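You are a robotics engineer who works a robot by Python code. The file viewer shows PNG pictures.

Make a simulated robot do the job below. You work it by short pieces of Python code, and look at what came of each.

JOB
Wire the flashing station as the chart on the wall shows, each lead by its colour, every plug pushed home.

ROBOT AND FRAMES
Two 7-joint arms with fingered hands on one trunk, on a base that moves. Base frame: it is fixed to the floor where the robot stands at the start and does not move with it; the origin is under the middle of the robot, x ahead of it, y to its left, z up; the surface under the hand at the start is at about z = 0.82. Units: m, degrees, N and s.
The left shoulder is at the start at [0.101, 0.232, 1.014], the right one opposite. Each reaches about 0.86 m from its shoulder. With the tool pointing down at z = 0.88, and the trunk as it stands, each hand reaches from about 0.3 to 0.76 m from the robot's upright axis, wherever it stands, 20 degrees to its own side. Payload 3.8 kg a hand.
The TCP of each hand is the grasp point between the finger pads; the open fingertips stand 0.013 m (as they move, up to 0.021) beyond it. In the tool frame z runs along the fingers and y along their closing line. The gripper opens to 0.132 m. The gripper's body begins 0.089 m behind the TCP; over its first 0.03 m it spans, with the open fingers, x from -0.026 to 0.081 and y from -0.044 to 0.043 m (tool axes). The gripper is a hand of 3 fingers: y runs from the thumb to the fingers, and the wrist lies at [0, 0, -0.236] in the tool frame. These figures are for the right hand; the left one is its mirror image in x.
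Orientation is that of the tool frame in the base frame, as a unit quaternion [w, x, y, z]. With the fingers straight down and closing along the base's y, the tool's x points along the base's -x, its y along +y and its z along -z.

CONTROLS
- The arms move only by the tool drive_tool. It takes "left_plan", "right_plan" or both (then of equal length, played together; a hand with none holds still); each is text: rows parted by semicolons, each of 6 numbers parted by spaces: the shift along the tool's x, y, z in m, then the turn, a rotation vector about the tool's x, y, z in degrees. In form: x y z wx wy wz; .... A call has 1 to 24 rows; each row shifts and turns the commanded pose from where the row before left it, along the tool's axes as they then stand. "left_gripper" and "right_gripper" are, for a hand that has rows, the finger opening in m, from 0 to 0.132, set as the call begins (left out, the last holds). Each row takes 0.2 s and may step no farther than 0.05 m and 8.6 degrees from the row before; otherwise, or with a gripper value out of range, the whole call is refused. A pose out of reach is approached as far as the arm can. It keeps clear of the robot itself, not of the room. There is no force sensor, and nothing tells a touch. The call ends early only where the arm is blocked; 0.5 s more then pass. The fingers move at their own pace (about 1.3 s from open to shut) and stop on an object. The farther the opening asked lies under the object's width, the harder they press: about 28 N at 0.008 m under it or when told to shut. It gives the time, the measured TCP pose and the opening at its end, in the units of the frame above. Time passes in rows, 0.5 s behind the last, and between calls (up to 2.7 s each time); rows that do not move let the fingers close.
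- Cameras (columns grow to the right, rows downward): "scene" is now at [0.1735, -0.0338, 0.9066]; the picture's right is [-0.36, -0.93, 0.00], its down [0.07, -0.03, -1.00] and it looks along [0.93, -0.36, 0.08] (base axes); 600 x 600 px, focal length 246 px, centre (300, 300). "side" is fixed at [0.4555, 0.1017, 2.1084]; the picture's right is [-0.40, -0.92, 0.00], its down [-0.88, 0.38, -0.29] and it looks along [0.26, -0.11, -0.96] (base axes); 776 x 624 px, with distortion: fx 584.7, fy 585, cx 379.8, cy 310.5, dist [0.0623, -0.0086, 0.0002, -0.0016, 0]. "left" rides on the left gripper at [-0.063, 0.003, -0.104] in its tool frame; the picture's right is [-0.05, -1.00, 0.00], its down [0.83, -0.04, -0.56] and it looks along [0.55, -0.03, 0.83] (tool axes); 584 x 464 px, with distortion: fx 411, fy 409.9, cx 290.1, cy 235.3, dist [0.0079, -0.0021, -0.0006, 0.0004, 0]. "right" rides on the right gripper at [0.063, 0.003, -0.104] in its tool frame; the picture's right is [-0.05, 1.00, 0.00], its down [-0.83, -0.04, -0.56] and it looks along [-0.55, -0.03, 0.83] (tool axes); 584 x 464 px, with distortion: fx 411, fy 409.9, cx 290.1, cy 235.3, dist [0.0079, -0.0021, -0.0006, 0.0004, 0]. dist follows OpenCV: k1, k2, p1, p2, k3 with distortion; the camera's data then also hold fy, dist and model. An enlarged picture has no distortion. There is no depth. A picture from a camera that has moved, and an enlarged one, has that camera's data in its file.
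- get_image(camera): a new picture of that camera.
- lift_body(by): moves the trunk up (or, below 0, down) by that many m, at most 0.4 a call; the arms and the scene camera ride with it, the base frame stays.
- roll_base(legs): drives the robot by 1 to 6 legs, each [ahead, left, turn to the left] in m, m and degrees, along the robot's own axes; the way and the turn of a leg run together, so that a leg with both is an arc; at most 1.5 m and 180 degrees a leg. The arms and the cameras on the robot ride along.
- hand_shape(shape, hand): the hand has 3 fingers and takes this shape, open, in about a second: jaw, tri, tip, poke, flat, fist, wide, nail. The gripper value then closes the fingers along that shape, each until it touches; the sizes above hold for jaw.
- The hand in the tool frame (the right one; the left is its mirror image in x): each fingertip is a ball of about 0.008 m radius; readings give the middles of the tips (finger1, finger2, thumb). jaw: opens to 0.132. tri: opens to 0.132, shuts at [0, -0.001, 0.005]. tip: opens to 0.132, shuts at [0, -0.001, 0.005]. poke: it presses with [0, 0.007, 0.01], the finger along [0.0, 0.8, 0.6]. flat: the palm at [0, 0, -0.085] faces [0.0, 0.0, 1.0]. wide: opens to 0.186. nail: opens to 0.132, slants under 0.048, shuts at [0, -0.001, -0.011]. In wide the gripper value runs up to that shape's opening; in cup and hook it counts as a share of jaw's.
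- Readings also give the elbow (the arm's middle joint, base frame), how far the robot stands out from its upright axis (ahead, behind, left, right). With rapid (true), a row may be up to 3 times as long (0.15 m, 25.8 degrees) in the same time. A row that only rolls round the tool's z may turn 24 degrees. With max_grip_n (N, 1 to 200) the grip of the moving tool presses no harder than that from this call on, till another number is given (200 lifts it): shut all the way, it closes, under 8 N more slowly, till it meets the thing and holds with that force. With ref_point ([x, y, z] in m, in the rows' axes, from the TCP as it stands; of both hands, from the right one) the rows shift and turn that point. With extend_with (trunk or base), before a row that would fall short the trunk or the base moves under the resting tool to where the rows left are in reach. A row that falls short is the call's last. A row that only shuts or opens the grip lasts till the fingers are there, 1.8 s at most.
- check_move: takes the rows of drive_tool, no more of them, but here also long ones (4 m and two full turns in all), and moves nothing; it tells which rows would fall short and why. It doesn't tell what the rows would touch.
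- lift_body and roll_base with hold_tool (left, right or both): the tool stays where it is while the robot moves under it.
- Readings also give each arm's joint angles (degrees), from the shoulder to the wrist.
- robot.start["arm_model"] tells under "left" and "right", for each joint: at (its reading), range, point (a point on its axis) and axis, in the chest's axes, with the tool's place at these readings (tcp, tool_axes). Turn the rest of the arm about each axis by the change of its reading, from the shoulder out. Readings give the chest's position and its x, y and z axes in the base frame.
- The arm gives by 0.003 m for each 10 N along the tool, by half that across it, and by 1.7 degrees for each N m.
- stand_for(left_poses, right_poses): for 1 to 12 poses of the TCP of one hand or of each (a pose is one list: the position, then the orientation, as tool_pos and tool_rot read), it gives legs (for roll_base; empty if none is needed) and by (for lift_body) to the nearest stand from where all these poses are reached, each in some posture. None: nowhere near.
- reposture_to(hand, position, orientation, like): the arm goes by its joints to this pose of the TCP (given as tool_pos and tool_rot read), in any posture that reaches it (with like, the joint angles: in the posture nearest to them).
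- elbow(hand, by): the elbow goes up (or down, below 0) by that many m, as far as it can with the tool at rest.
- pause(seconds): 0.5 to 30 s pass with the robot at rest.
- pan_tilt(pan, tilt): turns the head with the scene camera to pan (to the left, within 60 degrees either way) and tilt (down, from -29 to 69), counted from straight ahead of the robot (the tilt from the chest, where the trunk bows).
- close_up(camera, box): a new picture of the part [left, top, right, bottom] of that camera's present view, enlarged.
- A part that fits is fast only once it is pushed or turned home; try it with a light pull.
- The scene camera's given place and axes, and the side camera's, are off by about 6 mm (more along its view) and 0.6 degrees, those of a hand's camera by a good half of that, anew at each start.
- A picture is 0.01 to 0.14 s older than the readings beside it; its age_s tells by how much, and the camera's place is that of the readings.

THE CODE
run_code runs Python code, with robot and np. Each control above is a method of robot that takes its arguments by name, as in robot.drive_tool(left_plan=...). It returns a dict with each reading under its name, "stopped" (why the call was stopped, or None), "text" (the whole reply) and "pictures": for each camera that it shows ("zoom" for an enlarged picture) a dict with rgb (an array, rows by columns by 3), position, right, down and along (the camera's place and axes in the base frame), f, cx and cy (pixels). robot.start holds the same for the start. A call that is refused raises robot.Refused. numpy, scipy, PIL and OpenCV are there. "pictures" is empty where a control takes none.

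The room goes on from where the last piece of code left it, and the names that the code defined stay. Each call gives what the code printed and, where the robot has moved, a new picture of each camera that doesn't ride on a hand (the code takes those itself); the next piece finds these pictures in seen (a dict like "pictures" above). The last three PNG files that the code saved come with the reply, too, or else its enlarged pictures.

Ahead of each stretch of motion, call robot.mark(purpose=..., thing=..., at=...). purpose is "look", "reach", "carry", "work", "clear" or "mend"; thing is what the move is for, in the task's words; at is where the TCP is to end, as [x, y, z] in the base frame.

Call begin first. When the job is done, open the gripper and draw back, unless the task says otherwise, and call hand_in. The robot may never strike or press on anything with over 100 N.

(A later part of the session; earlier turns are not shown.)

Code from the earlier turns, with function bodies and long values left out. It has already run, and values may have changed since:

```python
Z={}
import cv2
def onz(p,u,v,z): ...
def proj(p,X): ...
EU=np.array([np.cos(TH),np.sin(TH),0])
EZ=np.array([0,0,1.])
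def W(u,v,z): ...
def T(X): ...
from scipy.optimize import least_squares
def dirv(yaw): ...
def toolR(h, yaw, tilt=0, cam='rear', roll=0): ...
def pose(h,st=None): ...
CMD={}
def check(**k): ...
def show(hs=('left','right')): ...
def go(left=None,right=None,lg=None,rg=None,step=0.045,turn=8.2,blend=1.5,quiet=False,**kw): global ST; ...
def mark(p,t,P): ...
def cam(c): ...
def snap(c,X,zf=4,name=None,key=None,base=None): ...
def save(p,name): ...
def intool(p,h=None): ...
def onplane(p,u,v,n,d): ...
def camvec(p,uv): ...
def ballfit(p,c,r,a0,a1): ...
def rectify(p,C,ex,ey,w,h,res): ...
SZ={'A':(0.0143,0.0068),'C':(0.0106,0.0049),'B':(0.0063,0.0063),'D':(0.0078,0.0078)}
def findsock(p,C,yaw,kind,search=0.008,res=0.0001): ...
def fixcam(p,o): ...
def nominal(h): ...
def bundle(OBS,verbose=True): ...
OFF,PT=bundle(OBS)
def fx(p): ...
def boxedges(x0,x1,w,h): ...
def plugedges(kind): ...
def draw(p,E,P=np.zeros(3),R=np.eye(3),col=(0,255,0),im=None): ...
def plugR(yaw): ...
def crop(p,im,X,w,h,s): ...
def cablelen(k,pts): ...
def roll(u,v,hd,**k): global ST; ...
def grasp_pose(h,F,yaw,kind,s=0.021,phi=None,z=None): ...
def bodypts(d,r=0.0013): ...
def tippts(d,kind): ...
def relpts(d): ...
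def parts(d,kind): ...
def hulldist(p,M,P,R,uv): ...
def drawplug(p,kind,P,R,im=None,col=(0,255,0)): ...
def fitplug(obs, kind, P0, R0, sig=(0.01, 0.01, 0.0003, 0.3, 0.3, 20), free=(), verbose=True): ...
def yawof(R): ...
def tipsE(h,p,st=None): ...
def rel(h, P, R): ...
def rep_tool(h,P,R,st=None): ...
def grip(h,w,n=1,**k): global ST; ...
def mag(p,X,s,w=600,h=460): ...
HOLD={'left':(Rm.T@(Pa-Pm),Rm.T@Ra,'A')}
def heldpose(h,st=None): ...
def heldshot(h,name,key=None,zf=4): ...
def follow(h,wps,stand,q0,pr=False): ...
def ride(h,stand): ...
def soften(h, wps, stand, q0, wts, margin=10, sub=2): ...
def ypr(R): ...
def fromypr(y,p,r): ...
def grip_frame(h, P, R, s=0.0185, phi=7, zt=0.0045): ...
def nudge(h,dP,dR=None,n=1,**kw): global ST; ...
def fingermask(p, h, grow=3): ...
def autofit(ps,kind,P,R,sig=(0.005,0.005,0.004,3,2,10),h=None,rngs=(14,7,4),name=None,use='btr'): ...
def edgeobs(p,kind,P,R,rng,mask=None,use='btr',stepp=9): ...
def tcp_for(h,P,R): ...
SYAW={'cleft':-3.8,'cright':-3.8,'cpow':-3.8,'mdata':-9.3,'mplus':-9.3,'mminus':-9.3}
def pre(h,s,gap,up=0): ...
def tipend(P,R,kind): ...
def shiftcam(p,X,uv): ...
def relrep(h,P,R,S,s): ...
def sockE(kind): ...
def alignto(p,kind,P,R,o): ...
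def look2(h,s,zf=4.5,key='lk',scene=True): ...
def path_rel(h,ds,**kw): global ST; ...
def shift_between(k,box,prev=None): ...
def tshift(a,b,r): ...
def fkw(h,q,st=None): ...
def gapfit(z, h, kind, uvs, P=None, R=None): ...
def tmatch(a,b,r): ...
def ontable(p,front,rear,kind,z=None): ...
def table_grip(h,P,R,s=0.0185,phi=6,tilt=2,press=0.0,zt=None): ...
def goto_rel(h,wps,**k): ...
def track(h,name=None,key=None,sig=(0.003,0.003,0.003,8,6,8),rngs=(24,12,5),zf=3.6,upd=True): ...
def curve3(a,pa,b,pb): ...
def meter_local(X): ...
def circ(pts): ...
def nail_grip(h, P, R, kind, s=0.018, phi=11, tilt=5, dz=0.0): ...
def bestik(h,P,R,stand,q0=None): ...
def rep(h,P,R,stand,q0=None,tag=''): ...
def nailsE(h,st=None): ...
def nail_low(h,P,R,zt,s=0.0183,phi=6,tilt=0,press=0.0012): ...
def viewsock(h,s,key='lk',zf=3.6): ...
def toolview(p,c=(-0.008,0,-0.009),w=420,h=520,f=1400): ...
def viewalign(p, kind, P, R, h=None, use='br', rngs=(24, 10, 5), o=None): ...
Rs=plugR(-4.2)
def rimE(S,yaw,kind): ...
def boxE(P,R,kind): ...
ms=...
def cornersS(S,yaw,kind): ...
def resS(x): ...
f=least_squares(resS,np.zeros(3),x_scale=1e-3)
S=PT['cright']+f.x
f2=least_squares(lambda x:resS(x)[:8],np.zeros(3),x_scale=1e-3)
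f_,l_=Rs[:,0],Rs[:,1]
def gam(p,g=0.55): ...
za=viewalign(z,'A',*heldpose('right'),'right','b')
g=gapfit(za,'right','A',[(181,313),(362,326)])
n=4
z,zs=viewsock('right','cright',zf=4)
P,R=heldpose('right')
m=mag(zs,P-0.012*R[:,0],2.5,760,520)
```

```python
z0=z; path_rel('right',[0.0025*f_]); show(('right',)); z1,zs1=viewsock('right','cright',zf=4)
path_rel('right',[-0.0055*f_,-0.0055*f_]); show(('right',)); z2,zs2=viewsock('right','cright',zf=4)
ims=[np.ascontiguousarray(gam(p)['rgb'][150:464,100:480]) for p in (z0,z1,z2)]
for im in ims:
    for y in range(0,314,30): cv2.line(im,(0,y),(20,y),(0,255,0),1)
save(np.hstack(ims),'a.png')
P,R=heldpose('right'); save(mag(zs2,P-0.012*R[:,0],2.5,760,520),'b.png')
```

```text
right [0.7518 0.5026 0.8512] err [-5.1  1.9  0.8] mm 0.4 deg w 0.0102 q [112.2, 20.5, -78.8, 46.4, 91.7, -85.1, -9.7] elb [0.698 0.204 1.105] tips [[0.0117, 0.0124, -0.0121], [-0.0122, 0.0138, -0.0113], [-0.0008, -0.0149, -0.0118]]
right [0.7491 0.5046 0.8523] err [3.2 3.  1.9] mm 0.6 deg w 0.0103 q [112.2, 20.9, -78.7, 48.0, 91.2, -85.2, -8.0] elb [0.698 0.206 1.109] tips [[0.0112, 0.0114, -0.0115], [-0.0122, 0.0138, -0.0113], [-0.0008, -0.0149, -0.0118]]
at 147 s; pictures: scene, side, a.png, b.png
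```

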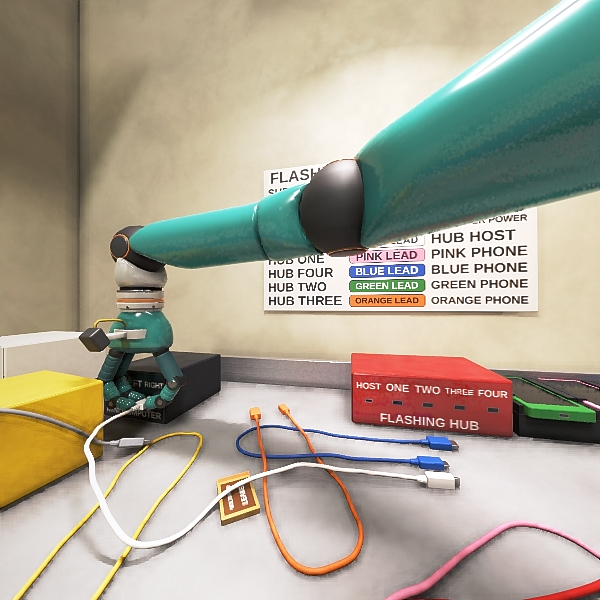

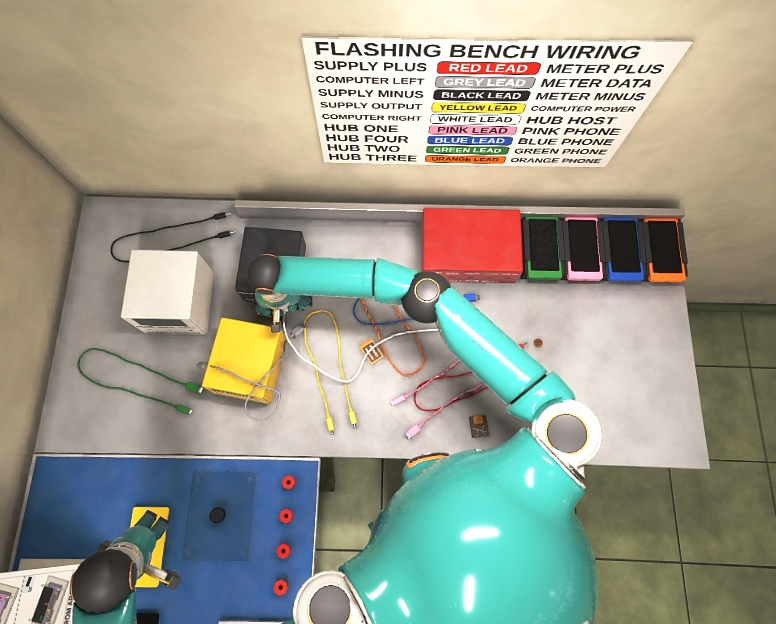

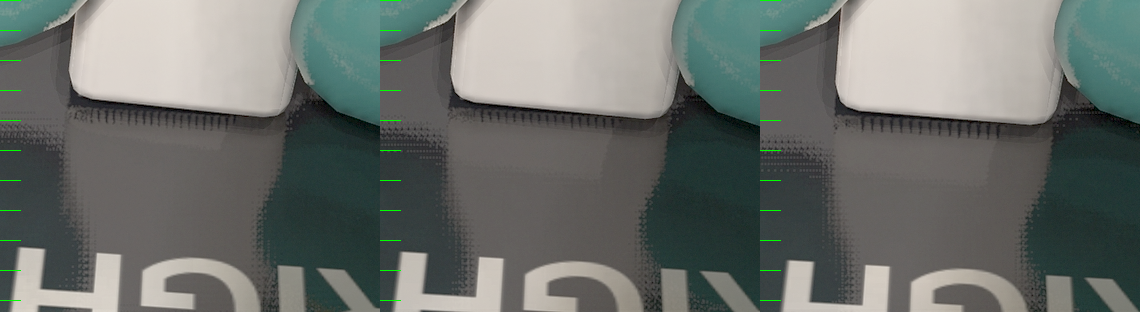

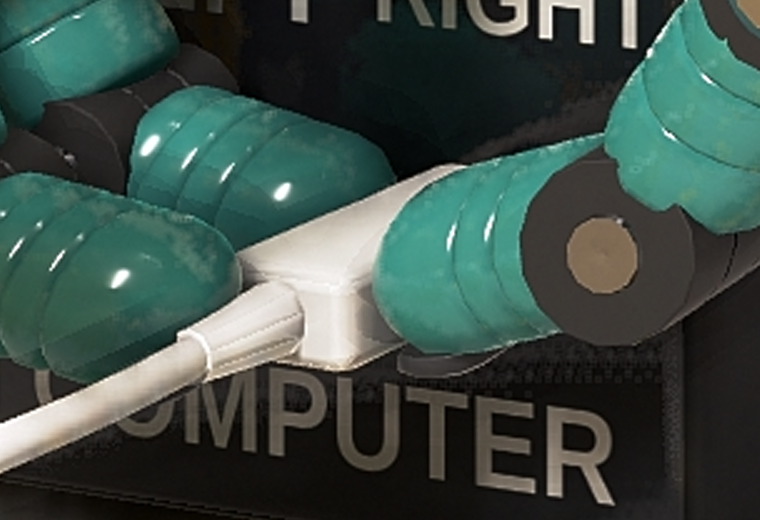

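```python
DONE={'cright':'white'}
b=fx(snap('scene',(440,470),5,'a.png','w20'))
```

```text
at 147 s; pictures: a.png
```

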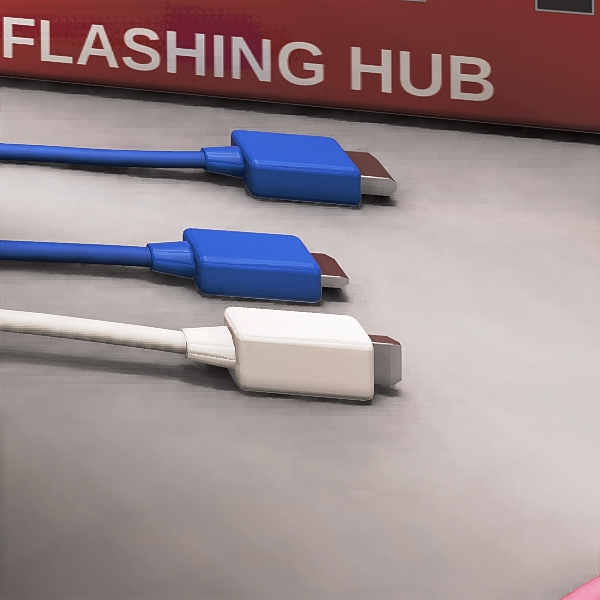

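```python
ZT=0.8208
Pb=onz(b,374,400,ZT); Pr_=onz(b,240,391,ZT); print(T(Pb),T(Pr_))
d=T(Pb-Pr_); yw=np.degrees(np.arctan2(d[1],d[0])); Rc0=fromypr(yw,0,90); Pc0=Pb+0.0045*plugR(yw)[:,1]+0.0065*EZ
Pc1,Rc1=autofit(b,'C',Pc0,Rc0,sig=(0.004,0.0003,0.004,2,8,1),rngs=(12,6,4),name='a.png'); print(T(Pc1),ypr(Rc1))
Pbc,Rbc=ontable(b,(309,248),(190,238),'C'); Pbc,Rbc=autofit(b,'C',Pbc,Rbc,sig=(0.004,0.004,0.0003,0.5,0.5,8),rngs=(12,6,4)); print('blue C',T(Pbc),ypr(Rbc))
yw=ypr(Rc1)[0]; fC=dirv(yw); lC=np.cross(EZ,fC)
Pt=Pc1-0.013*fC; Pt[2]=ZT+0.0015; Pt=Pt-0.004*lC; Rt=toolR('right',yw)
Pc,Rc=CMD['right']; Pc=Pc+0.002*f_
Rw_=[(Pc+[0,0,0.035]-0.003*f_,Rc,0.02),(Pc+[0,0,0.085]-0.008*f_,Rc,0.03),(W(0.71,0.33,0.97),toolR('right',-40)),(Pt+[0,0,0.08],Rt),(Pt+[0,0,0.022],Rt)]
r=check(right=Rw_)
if 'every row is in reach' in r['text']:
    mark('clear','white lead, large plug',Pc+[0,0,0.085])
    nudge('right',0.002*f_,right_gripper=0.025); HOLD.pop('right'); grip('right',0.025,n=1)
    go(right=Rw_[:2],blend=1,quiet=True)
    mark('reach','white lead, small plug',Pt)
    go(right=Rw_[2:],blend=2)
    z=fx(snap('right',Pc1-0.013*fC,2.2,'b.png',key='w21'))
    zs=fx(snap('scene',PT['cright']-0.015*EU,6,'c.png',key='w22'))
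```

```text
[0.7168 0.0943 0.8208] [0.7141 0.1204 0.8208]
auto dx [-0.53 -0.    2.04] [-0.1 -0.8 -0.2] sd [0.26 0.29 0.48] [1.8 1.2 0.8] n 69 in 48
[0.7192 0.0951 0.8273] [-84.8725   0.241   89.9216]
auto dx [-0.16 -0.9   0.02] [ 0.  -0.   1.9] sd [0.26 0.56 0.3 ] [0.5 0.5 1.2] n 59 in 46
blue C [0.7509 0.0949 0.8253] [-84.9417  -0.0346   0.0418]
N 18 every row is in reach
right fingertips at the last pose, as now bent (base frame): [[0.709, -0.194, 0.857], [0.703, -0.217, 0.856], [0.68, -0.196, 0.857]]
right [0.7487 0.5048 0.8522] err [0.7 3.4 1.8] mm 0.5 deg w 0.0247 q [112.2, 20.9, -78.6, 47.6, 91.2, -85.3, -8.4] elb [0.703 0.203 1.105] tips [[0.0119, 0.021, -0.0114], [-0.0118, 0.0206, -0.0112], [0.0004, -0.0223, -0.0123]]
rows 15 clock 152.7
right [0.714  0.1094 0.8458] err [-0.1  1.7  1.5] mm 0.2 deg w 0.0248 q [99.4, 94.4, -83.6, 137.9, 89.3, -73.2, 97.7] elb [ 0.749 -0.173  1.17 ] tips [[0.0119, 0.021, -0.0114], [-0.0118, 0.0206, -0.0112], [0.0004, -0.0223, -0.0123]]
at 153 s; pictures: scene, side, a.png, b.png, c.png
```

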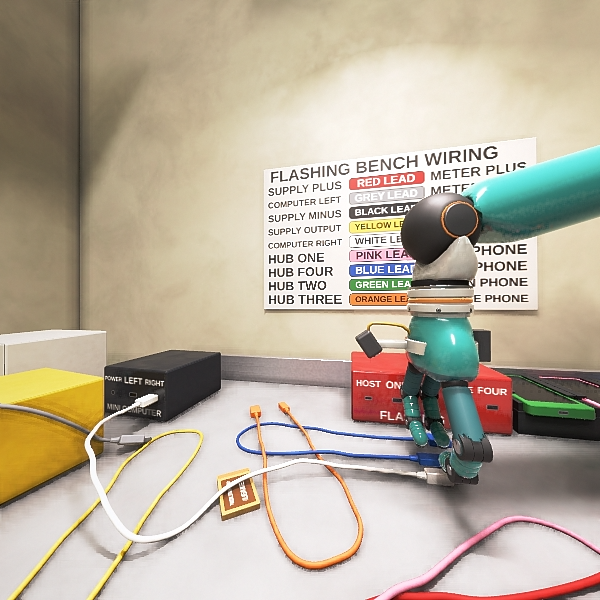

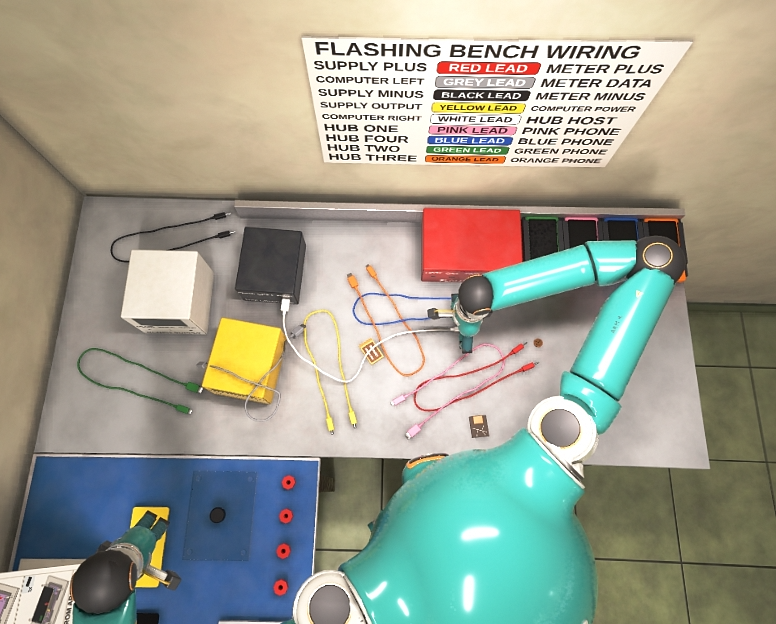

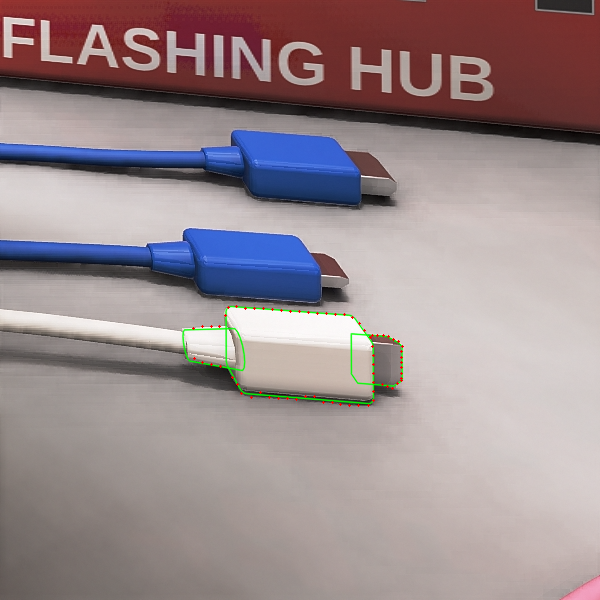

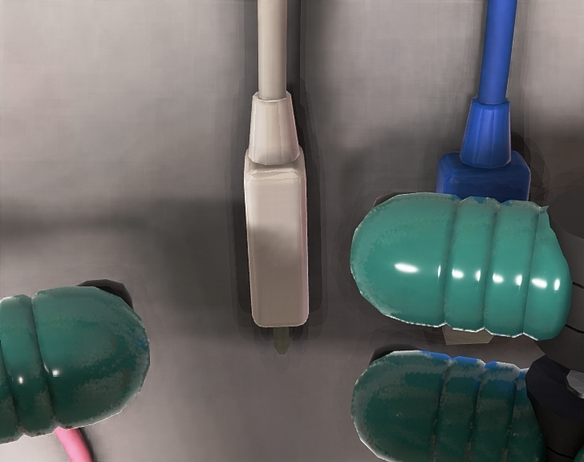

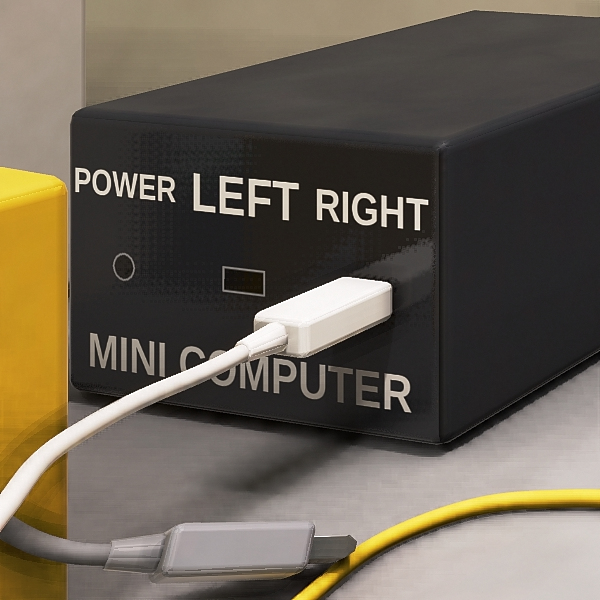

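```python
Pc2,Rc2=autofit(z,'C',Pc1,Rc1,h='right',sig=(0.004,0.0003,0.004,1,5,1),rngs=(24,12,5)); print(T(Pc2),ypr(Rc2)); rep_tool('right',Pc2,Rc2)
Pm,Rm=pose('right'); X=Pc2-0.013*fC-0.0062*lC; X[2]=ZT+0.003; d=X-Pm; print((T(d)*1000).round(1))
mark('work','white lead, small plug: tip it flat',X-0.026*lC)
path_rel('right',[d*[1,1,0.6],d*[0,0,0.4],-0.006*lC-0.001*EZ,-0.007*lC-0.0005*EZ,-0.007*lC,-0.006*lC]); show(('right',))
z=fx(snap('right',(290,255),2.2,'a.png',key='w23')); zs=fx(snap('scene',X-0.02*lC,5,'b.png'))
```

```text
auto dx [-0.8   0.09  0.12] [ 0.  -0.7 -0.1] sd [0.29 0.29 0.13] [0.8 0.3 1. ] n 65 in 56
[0.719  0.0959 0.8274] [-85.6082   0.362   89.9371]
in hand: front face fwd/left/up mm [ 13.86   3.8  -18.41] yaw/pitch(down+)/roll [-0.6  0.3 89.8]
[ -2.3  -1.1 -22. ]
right [0.6866 0.1053 0.8218] err [0.7 1.  1. ] mm 0.2 deg w 0.0249 q [95.6, 92.4, -84.8, 142.4, 82.7, -71.4, 104.7] elb [ 0.754 -0.169  1.156] tips [[0.0119, 0.021, -0.0114], [-0.0118, 0.0206, -0.0112], [0.0004, -0.0223, -0.0123]]
at 154 s; pictures: scene, side, a.png, b.png
```

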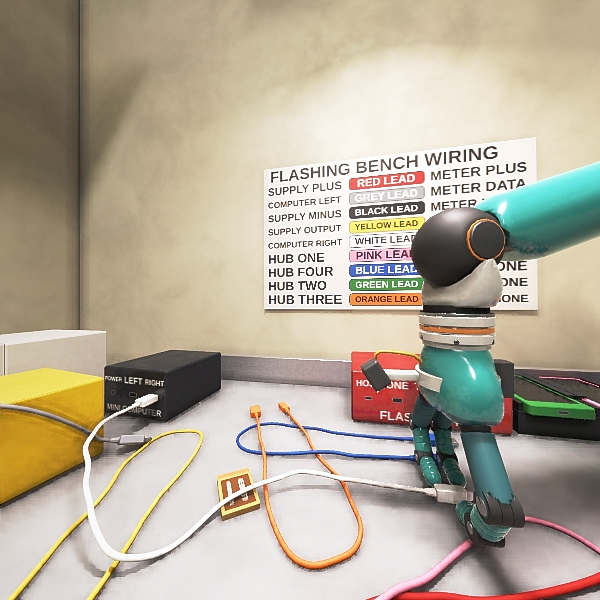

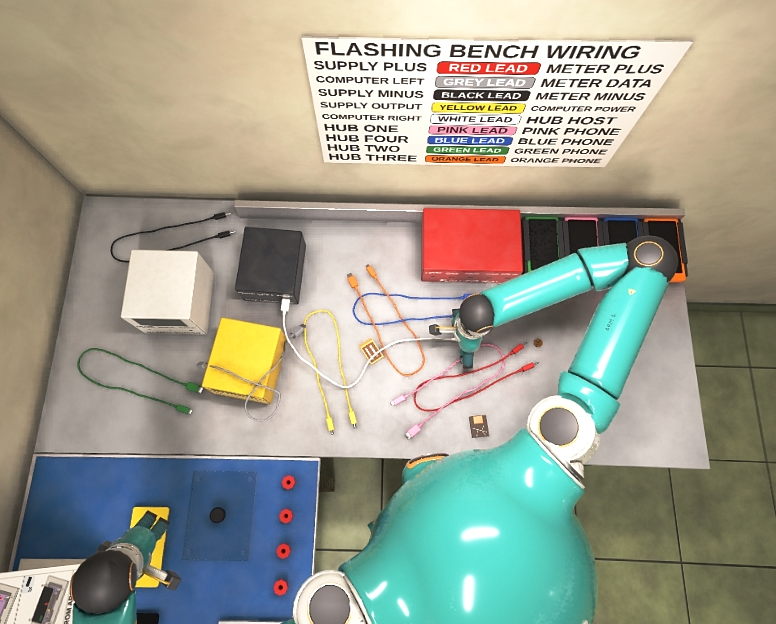

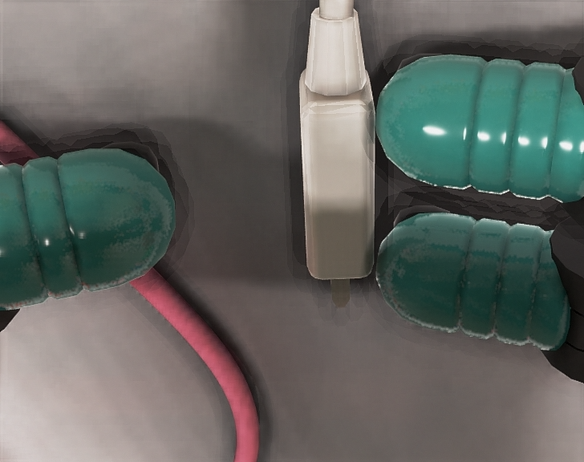

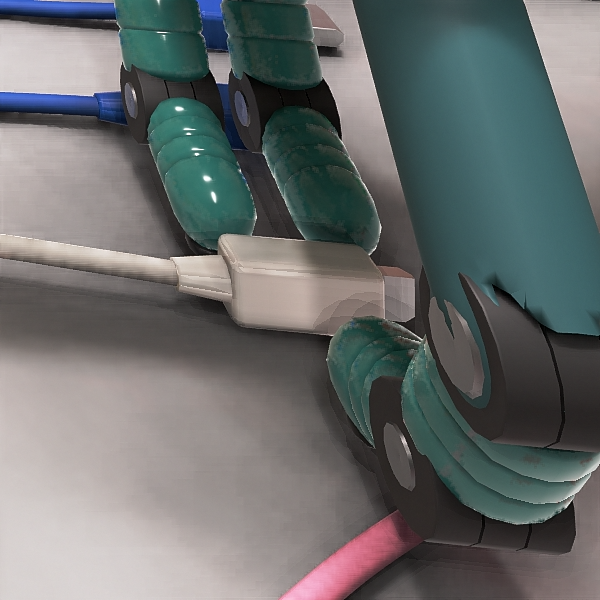

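```python
mark('work','white lead, small plug: tip it flat',pose('right')[0]-0.014*lC+0.009*EZ)
path_rel('right',[0.001*lC-0.0038*EZ,-0.002*lC,-0.004*lC+0.004*EZ,-0.004*lC+0.0045*EZ,-0.005*lC+0.003*EZ]); show(('right',))
z=fx(snap('right',(290,245),2.2,'a.png',key='w24')); zs=fx(snap('scene',X-0.03*lC,5,'b.png'))
```

```text
right [0.6734 0.1039 0.829 ] err [1.5 0.9 0.5] mm 0.3 deg w 0.025 q [56.7, 83.5, -36.9, 143.8, 82.4, -90.0, 104.7] elb [ 0.748 -0.187  1.068] tips [[0.0119, 0.021, -0.0114], [-0.0118, 0.0206, -0.0112], [-0.0007, -0.022, -0.0118]]
at 157 s; pictures: scene, side, a.png, b.png
```

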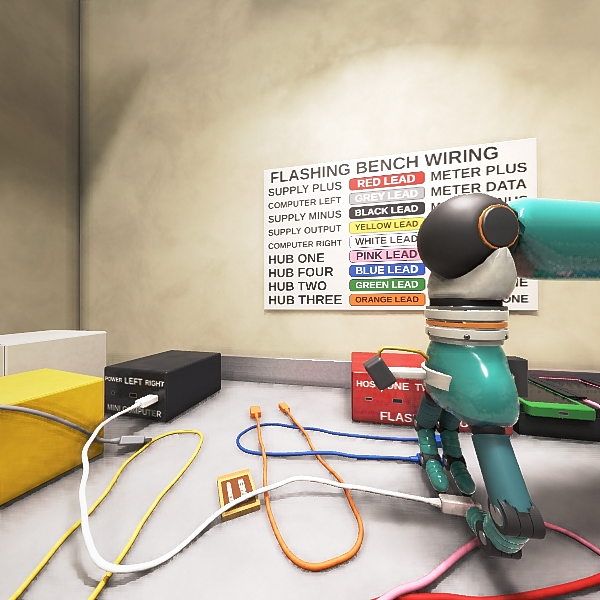

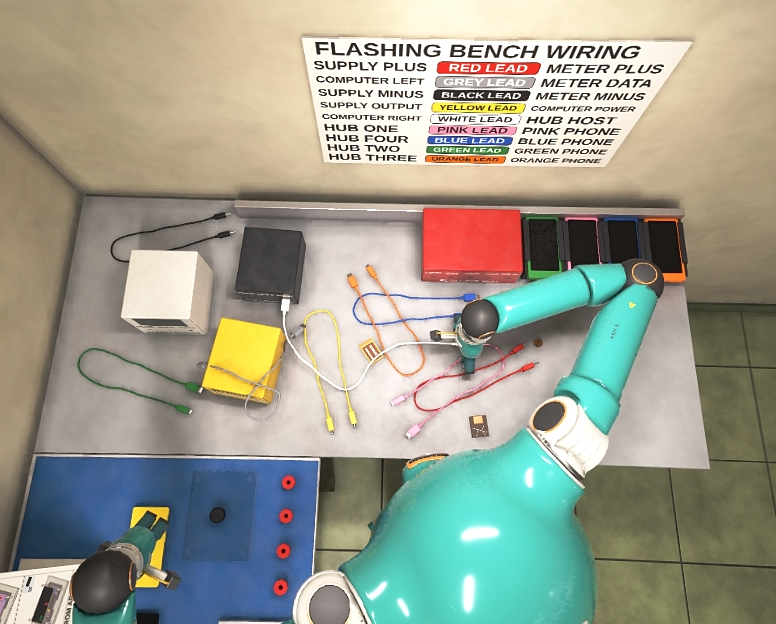

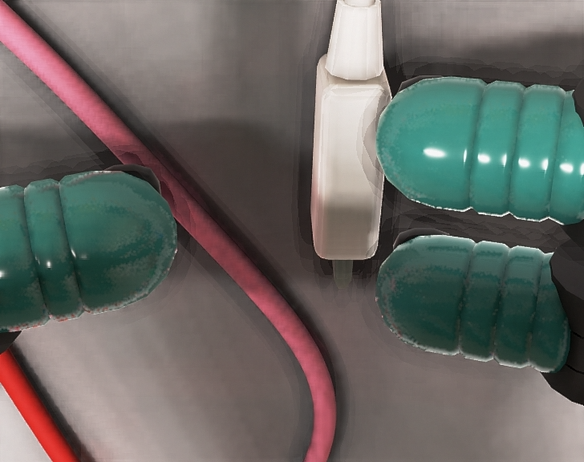

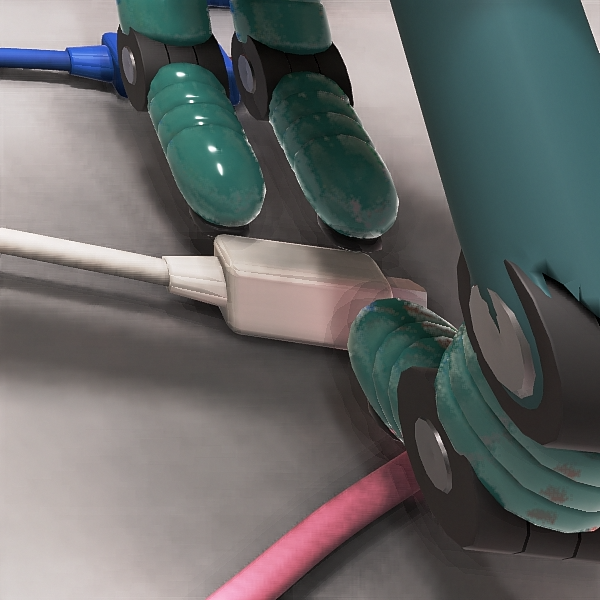

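```python
Pm,Rm=pose('right'); P0=onz(z,346,258,ZT+0.013); P0[2]=ZT+0.0065
Pc3,Rc3=autofit(z,'C',P0,fromypr(-88,0,90),h='right',sig=(0.004,0.0003,0.004,2,4,4),rngs=(24,12,5),name='a.png'); print(T(Pc3),ypr(Rc3)); p_,r_=rep_tool('right',Pc3,Rc3)
```

```text
auto dx [0.68 0.11 0.17] [-1.7 -1.3 -0.4] sd [0.36 0.3  0.08] [0.9 0.4 2.4] n 62 in 50
[0.6836 0.0936 0.8274] [-89.3457   0.3391  88.2581]
in hand: front face fwd/left/up mm [11.25  9.28 -1.58] yaw/pitch(down+)/roll [-4.4  0.1 88.1]
at 157 s; pictures: a.png
```

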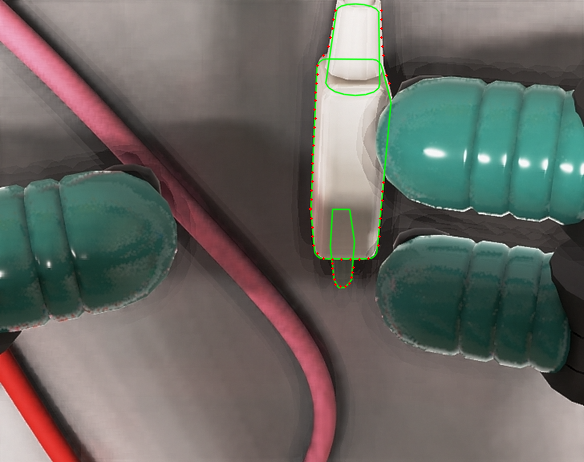

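```python
mark('work','white lead, small plug: tip it flat',pose('right')[0]+0.011*lC+0.006*fC-0.005*EZ)
path_rel('right',[0.0036*EZ+0.003*fC+0.0003*lC,-0.0031*lC+0.003*fC,-0.0027*EZ,0.003*lC+0.0001*EZ,0.004*lC-0.0009*EZ,0.004*lC-0.0025*EZ,0.004*lC-0.003*EZ,0.0025*lC-0.001*EZ]); show(('right',))
z=fx(snap('right',(290,245),2.2,'a.png',key='w25')); zs=fx(snap('scene',X-0.02*lC,5,'b.png'))
```

```text
right [0.6871 0.0997 0.8237] err [-0.1  1.3  1.6] mm 0.3 deg w 0.0245 q [41.7, 70.6, -17.2, 140.8, 77.7, -105.0, 98.2] elb [ 0.727 -0.187  0.987] tips [[0.0119, 0.0179, -0.0123], [-0.0118, 0.0206, -0.0112], [-0.0007, -0.022, -0.0118]]
at 159 s; pictures: scene, side, a.png, b.png
```

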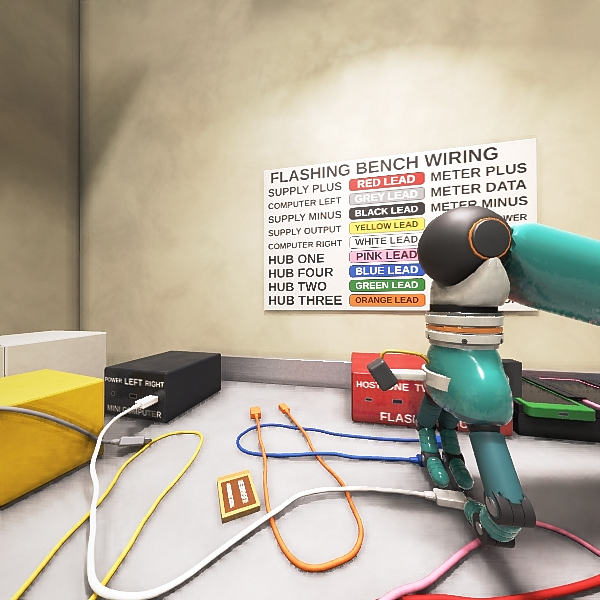

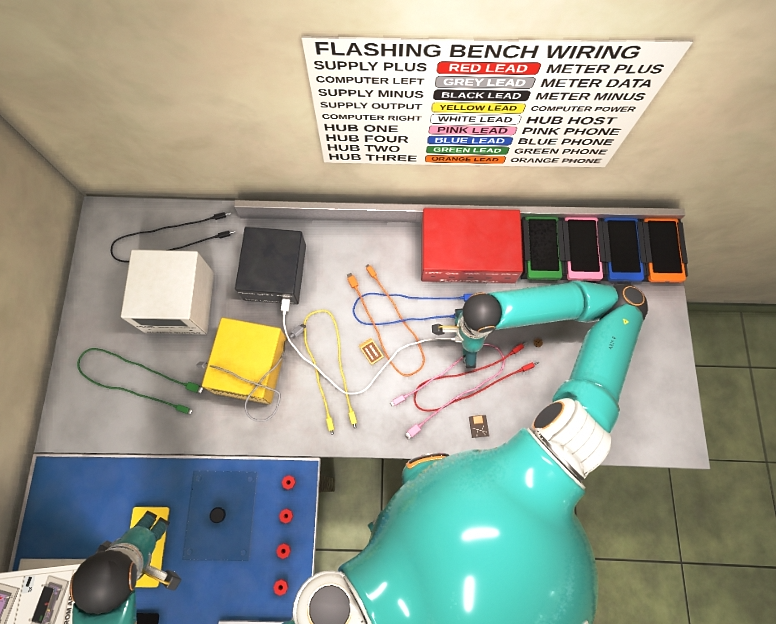

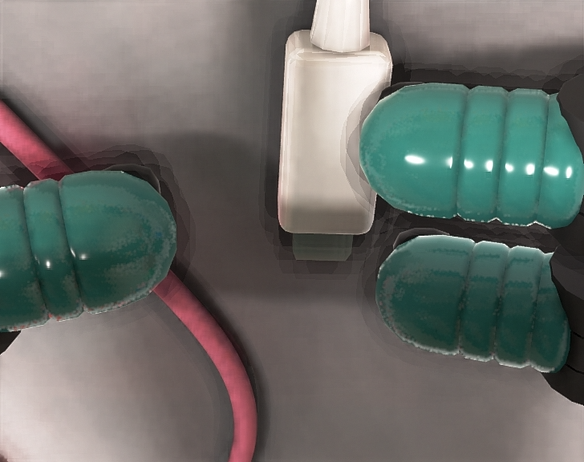

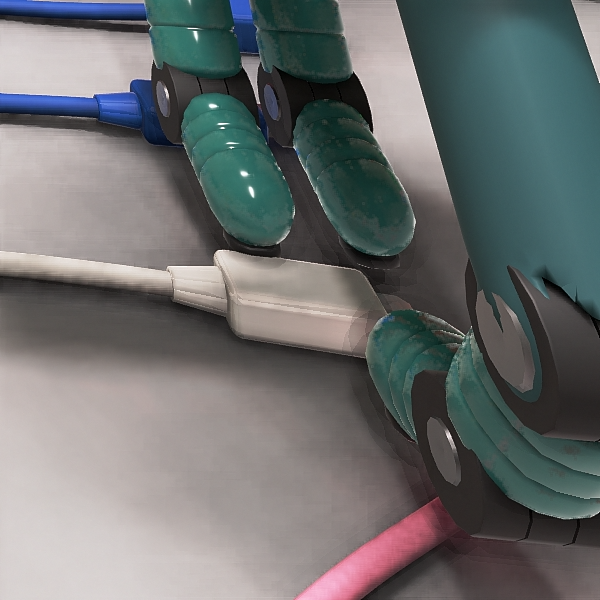

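```python
P0,R0=ontable(z,(325,232),(338,62),'C',ZT); P4,R4=autofit(z,'C',P0,R0,h='right',sig=(0.004,0.004,0.0003,3,1,4),rngs=(24,12,5),name='a.png'); print(T(P4),ypr(R4)); rep_tool('right',P4,R4)
Pg,Rg=nail_low('right',P4,R4,ZT,s=0.0183,phi=7,press=0.0015)
mark('reach','white lead, small plug',Pg)
Pm,Rm=pose('right')
goto_rel('right',[(Pm+0.3*(Pg-Pm)*[1,1,0]+0.003*EZ,Rm,0.006),(Pg+0.007*EZ,Rg,0.009),(Pg,Rg,0.004)],blend=0.5,rg=0.021)
z=fx(snap('right',(290,265),2.5,key='w26')); P5,R5=autofit(z,'C',P4,R4,h='right',sig=(0.004,0.004,0.002,2,1,5),rngs=(24,12,5),name='b.png'); rep_tool('right',P5,R5)
zs=fx(snap('scene',Pg+[0,0,0.012],6,'c.png',key='w27'))
```

```text
auto dx [0.79 0.01 0.13] [-1.8 -0.  -0.5] sd [0.24 0.09 0.29] [1.6 0.8 0.4] n 67 in 54
[0.6941 0.0945 0.8254] [-90.9395  -0.0132  -1.764 ]
in hand: front face fwd/left/up mm [5.77 6.57 1.73] yaw/pitch(down+)/roll [-5.9 -0.2 -1.9]
rows 5 clock 160.4
right [0.6953 0.1134 0.8156] err [0.8 1.9 0.9] mm 0.4 deg w 0.0195 q [48.0, 73.9, -26.1, 138.3, 77.9, -99.5, 97.8] elb [ 0.739 -0.179  1.012] tips [[0.0121, 0.0183, -0.0101], [-0.0123, 0.018, -0.0114], [-0.0001, -0.0191, -0.0121]]
auto dx [-2.68  0.94  0.47] [1.1 0.2 0.4] sd [0.37 0.09 0.42] [1.1 0.6 0.2] n 95 in 88
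in hand: front face fwd/left/up mm [16.12 -1.89 10.27] yaw/pitch(down+)/roll [-6.8  0.2 -1. ]
at 160 s; pictures: scene, side, a.png, b.png, c.png
```

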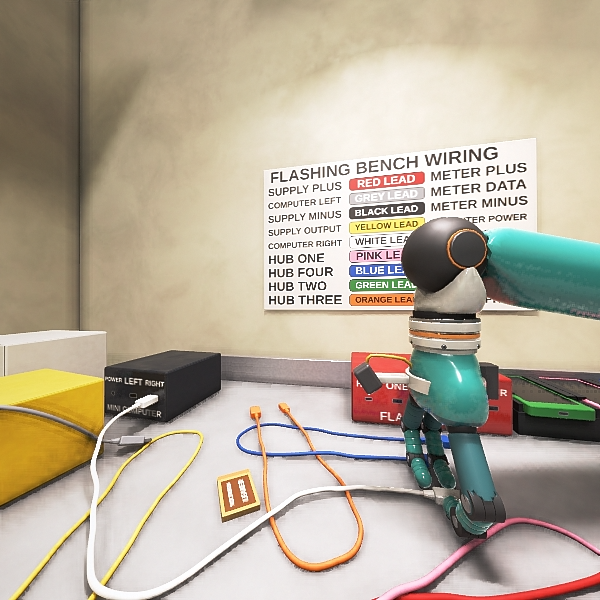

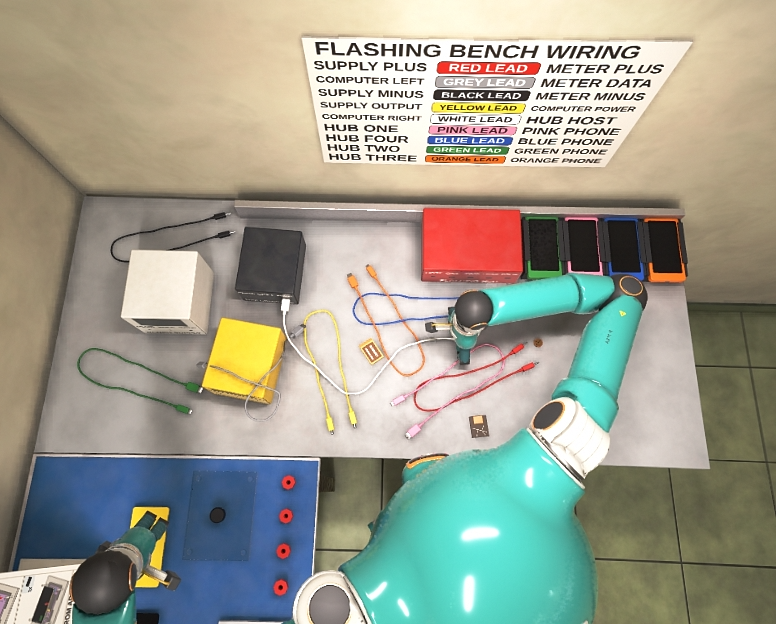

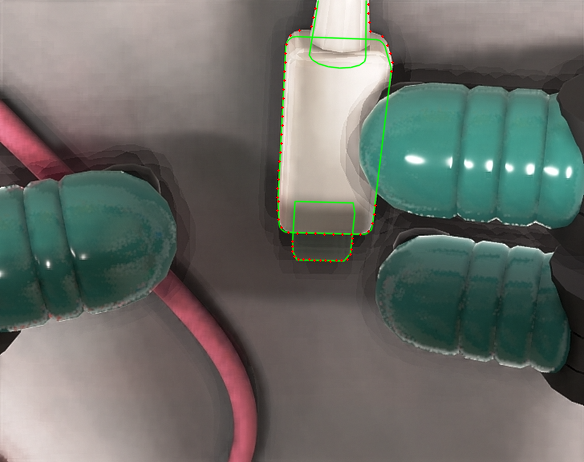

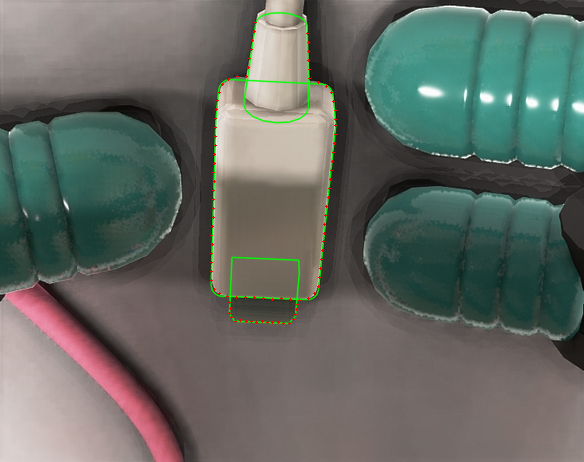

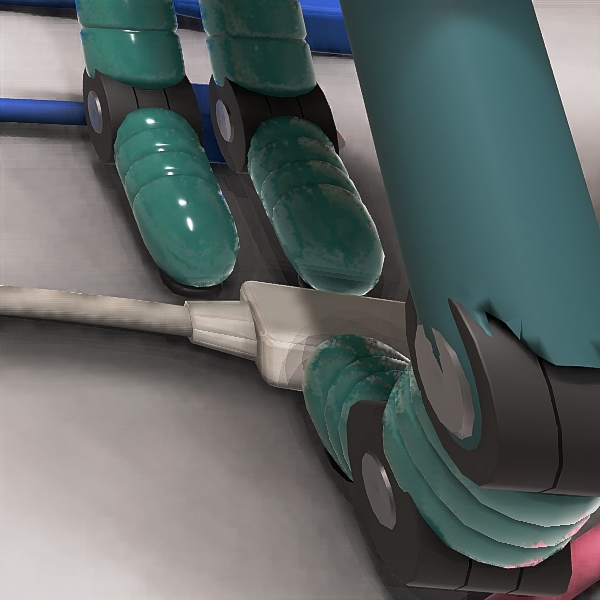

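```python
Pm,Rm=pose('right'); HOLD['right']=(Rm.T@(P5-Pm),Rm.T@R5,'C')
grip('right',0.0,n=3,max_grip_n=12); track('right','a.png','w28',zf=2.8)
mark('carry','white lead, small plug',PT['host'])
path_rel('right',[np.array([0,0,0.006]),np.array([0,0,0.008])+0.002*EU,np.array([0,0,0.008])+0.004*EU]); show(('right',)); track('right','b.png','w29',zf=2.8)
P,R=heldpose('right'); zs=fx(snap('scene',P-0.01*R[:,0],6,'c.png',key='w30'))
```

```text
right [0.6947 0.1116 0.8165] err [0.2 0.1 1.8] mm 0.4 deg w 0.0106 q [48.0, 73.9, -26.1, 138.3, 77.8, -99.5, 97.8] elb [ 0.739 -0.179  1.012] tips [[0.0124, 0.0127, -0.0117], [-0.0125, 0.0108, -0.0117], [0.0001, -0.0136, -0.013]]
auto dx [ 0.21 -0.51  1.03] [1.  1.2 0.3] sd [0.48 0.09 0.54] [1.3 0.8 0.2] n 68 in 63
in hand: front face fwd/left/up mm [16.27 -2.4  11.31] yaw/pitch(down+)/roll [-6.5  1.4  0. ]
right [0.7014 0.1131 0.8378] err [1.  1.6 1.1] mm 0.4 deg w 0.0088 q [50.4, 75.0, -24.0, 137.6, 81.9, -101.0, 97.5] elb [ 0.742 -0.175  1.024] tips [[0.0123, 0.012, -0.0112], [-0.0124, 0.011, -0.0107], [0.0006, -0.0122, -0.0135]]
auto dx [-0.1   0.59  0.14] [-1.9 -1.3  1. ] sd [0.53 0.08 0.56] [1.5 0.8 0.2] n 63 in 57
in hand: front face fwd/left/up mm [16.24 -1.8  11.46] yaw/pitch(down+)/roll [-5.5  0.1 -1.9]
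at 163 s; pictures: scene, side, a.png, b.png, c.png
```

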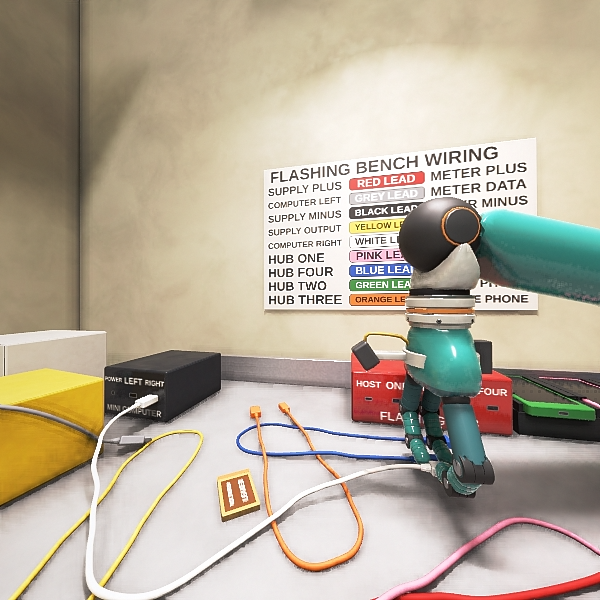

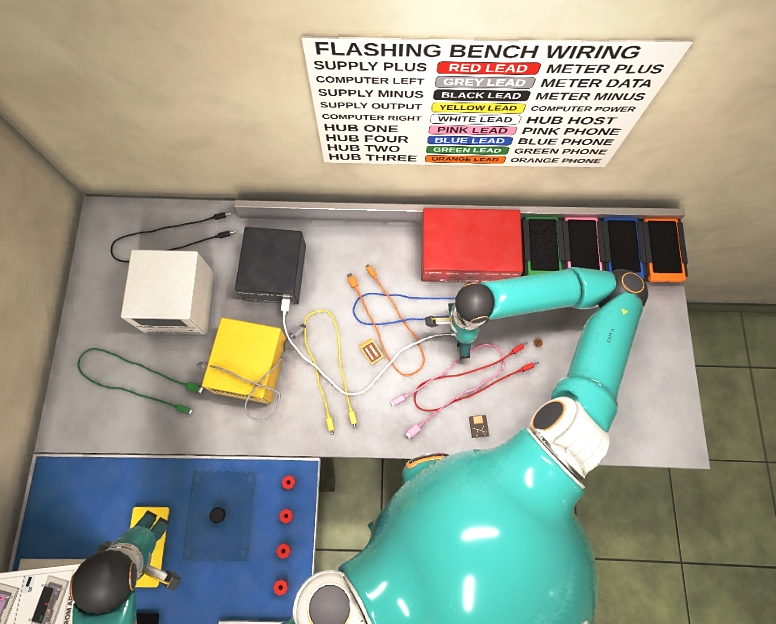

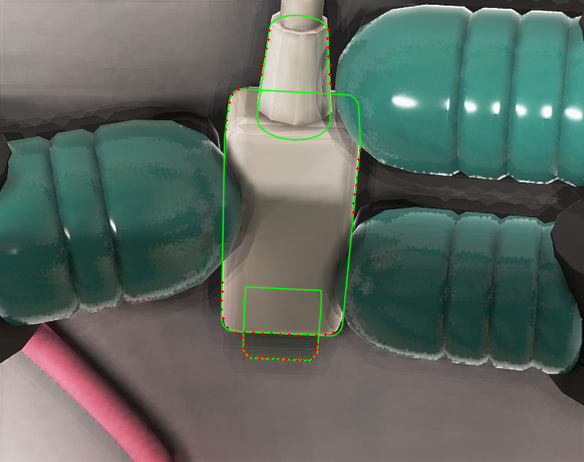

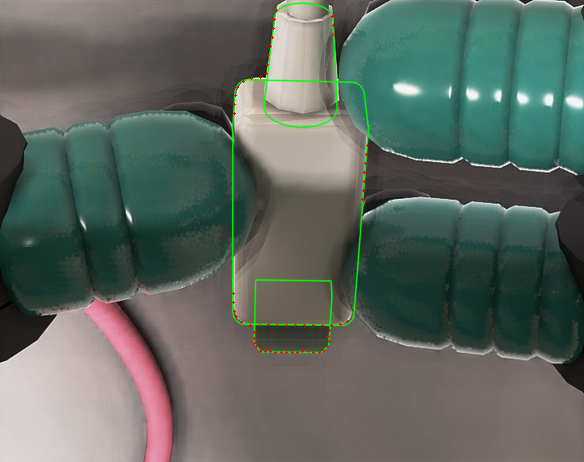

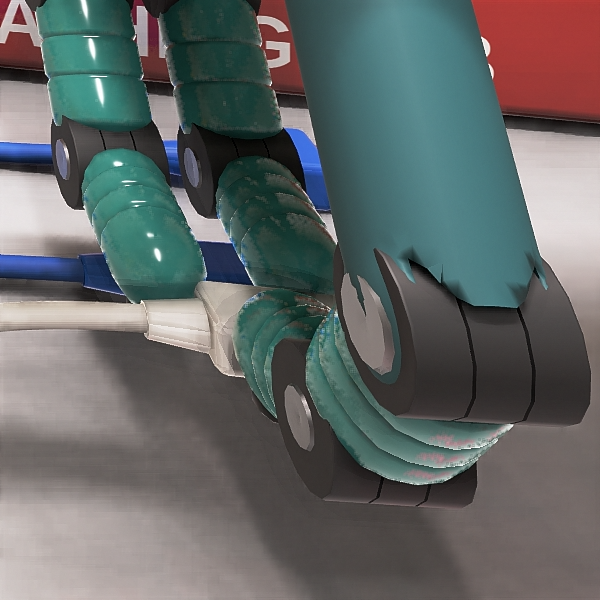

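```python
p,r,k=HOLD['right']; HOLD['right']=(np.array([-0.0186,-0.0019,-0.0084]),r,k)
for s in PT: PT[s][2]=0.8610
Pp,Rp=pre('right','host',0.007); print(T(Pp))
Rw_=[(W(0.725,0.135,0.88),toolR('right',-55)),(Pp-0.03*EU+0.015*EZ,toolR('right',-5)),(Pp-0.008*EU,Rp,0.02),(Pp,Rp,0.01)]
r=check(right=Rw_)
def measure(h,s,zf=3.6,name='a.png'):
    k=HOLD[h][2]; z,zs=viewsock(h,s,zf=zf); P,R=heldpose(h)
    Pf,Rf=autofit(z,k,P,R,h=h,sig=(0.002,0.002,0.0002,2,1.0,3),rngs=(20,10,5),use='br',name=name); pp,rr=rep_tool(h,Pf,Rf)
    uv,X,sc,im=findsock(z,PT[s],SYAW.get(s,0),k); print('socket px',uv.round(1),T(X).round(4),'score %.2f'%sc); relrep(h,Pf,Rf,X,s)
    return z,zs,Pf,Rf,uv,X,im
if 'every row is in reach' in r['text']:
    go(right=Rw_,step=0.035,blend=1.2)
    z,zs,Pf,Rf,uv,X,im=measure('right','host'); save(im,'b.png'); m=mag(zs,Pf-0.004*Rf[:,0],2.2,760,520); save(m,'c.png')
```

```text
[0.7964 0.1709 0.8526]
N 14 every row is in reach
right fingertips at the last pose, as now bent (base frame): [[0.788, -0.163, 0.865], [0.81, -0.172, 0.865], [0.791, -0.191, 0.866]]
rows 13 clock 165.4
right [0.7976 0.1708 0.8527] err [ 1.3 -0.1  0.1] mm 0.3 deg w 0.0088 q [66.7, 73.0, -35.7, 115.2, 82.8, -97.3, -5.6] elb [ 0.765 -0.131  1.049] tips [[0.0123, 0.012, -0.0112], [-0.0124, 0.011, -0.0107], [0.0006, -0.0122, -0.0135]]
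auto dx [ 0.46 -0.48  0.01] [-0.5  0.1 -1.1] sd [0.21 0.15 0.2 ] [1.3 1.  0.4] n 32 in 28
in hand: front face fwd/left/up mm [19.01 -2.42  8.43] yaw/pitch(down+)/roll [-6.7  0.1 -2.4]
socket px [308.7 343.2] [0.829  0.1725 0.8622] score 1.74
socket from tip: ahead/left/up mm [5.31 2.55 0.95] plug yaw/pitch/roll [-0.9 -0.1 -0.6]
at 165 s; pictures: scene, side, a.png, b.png, c.png
```

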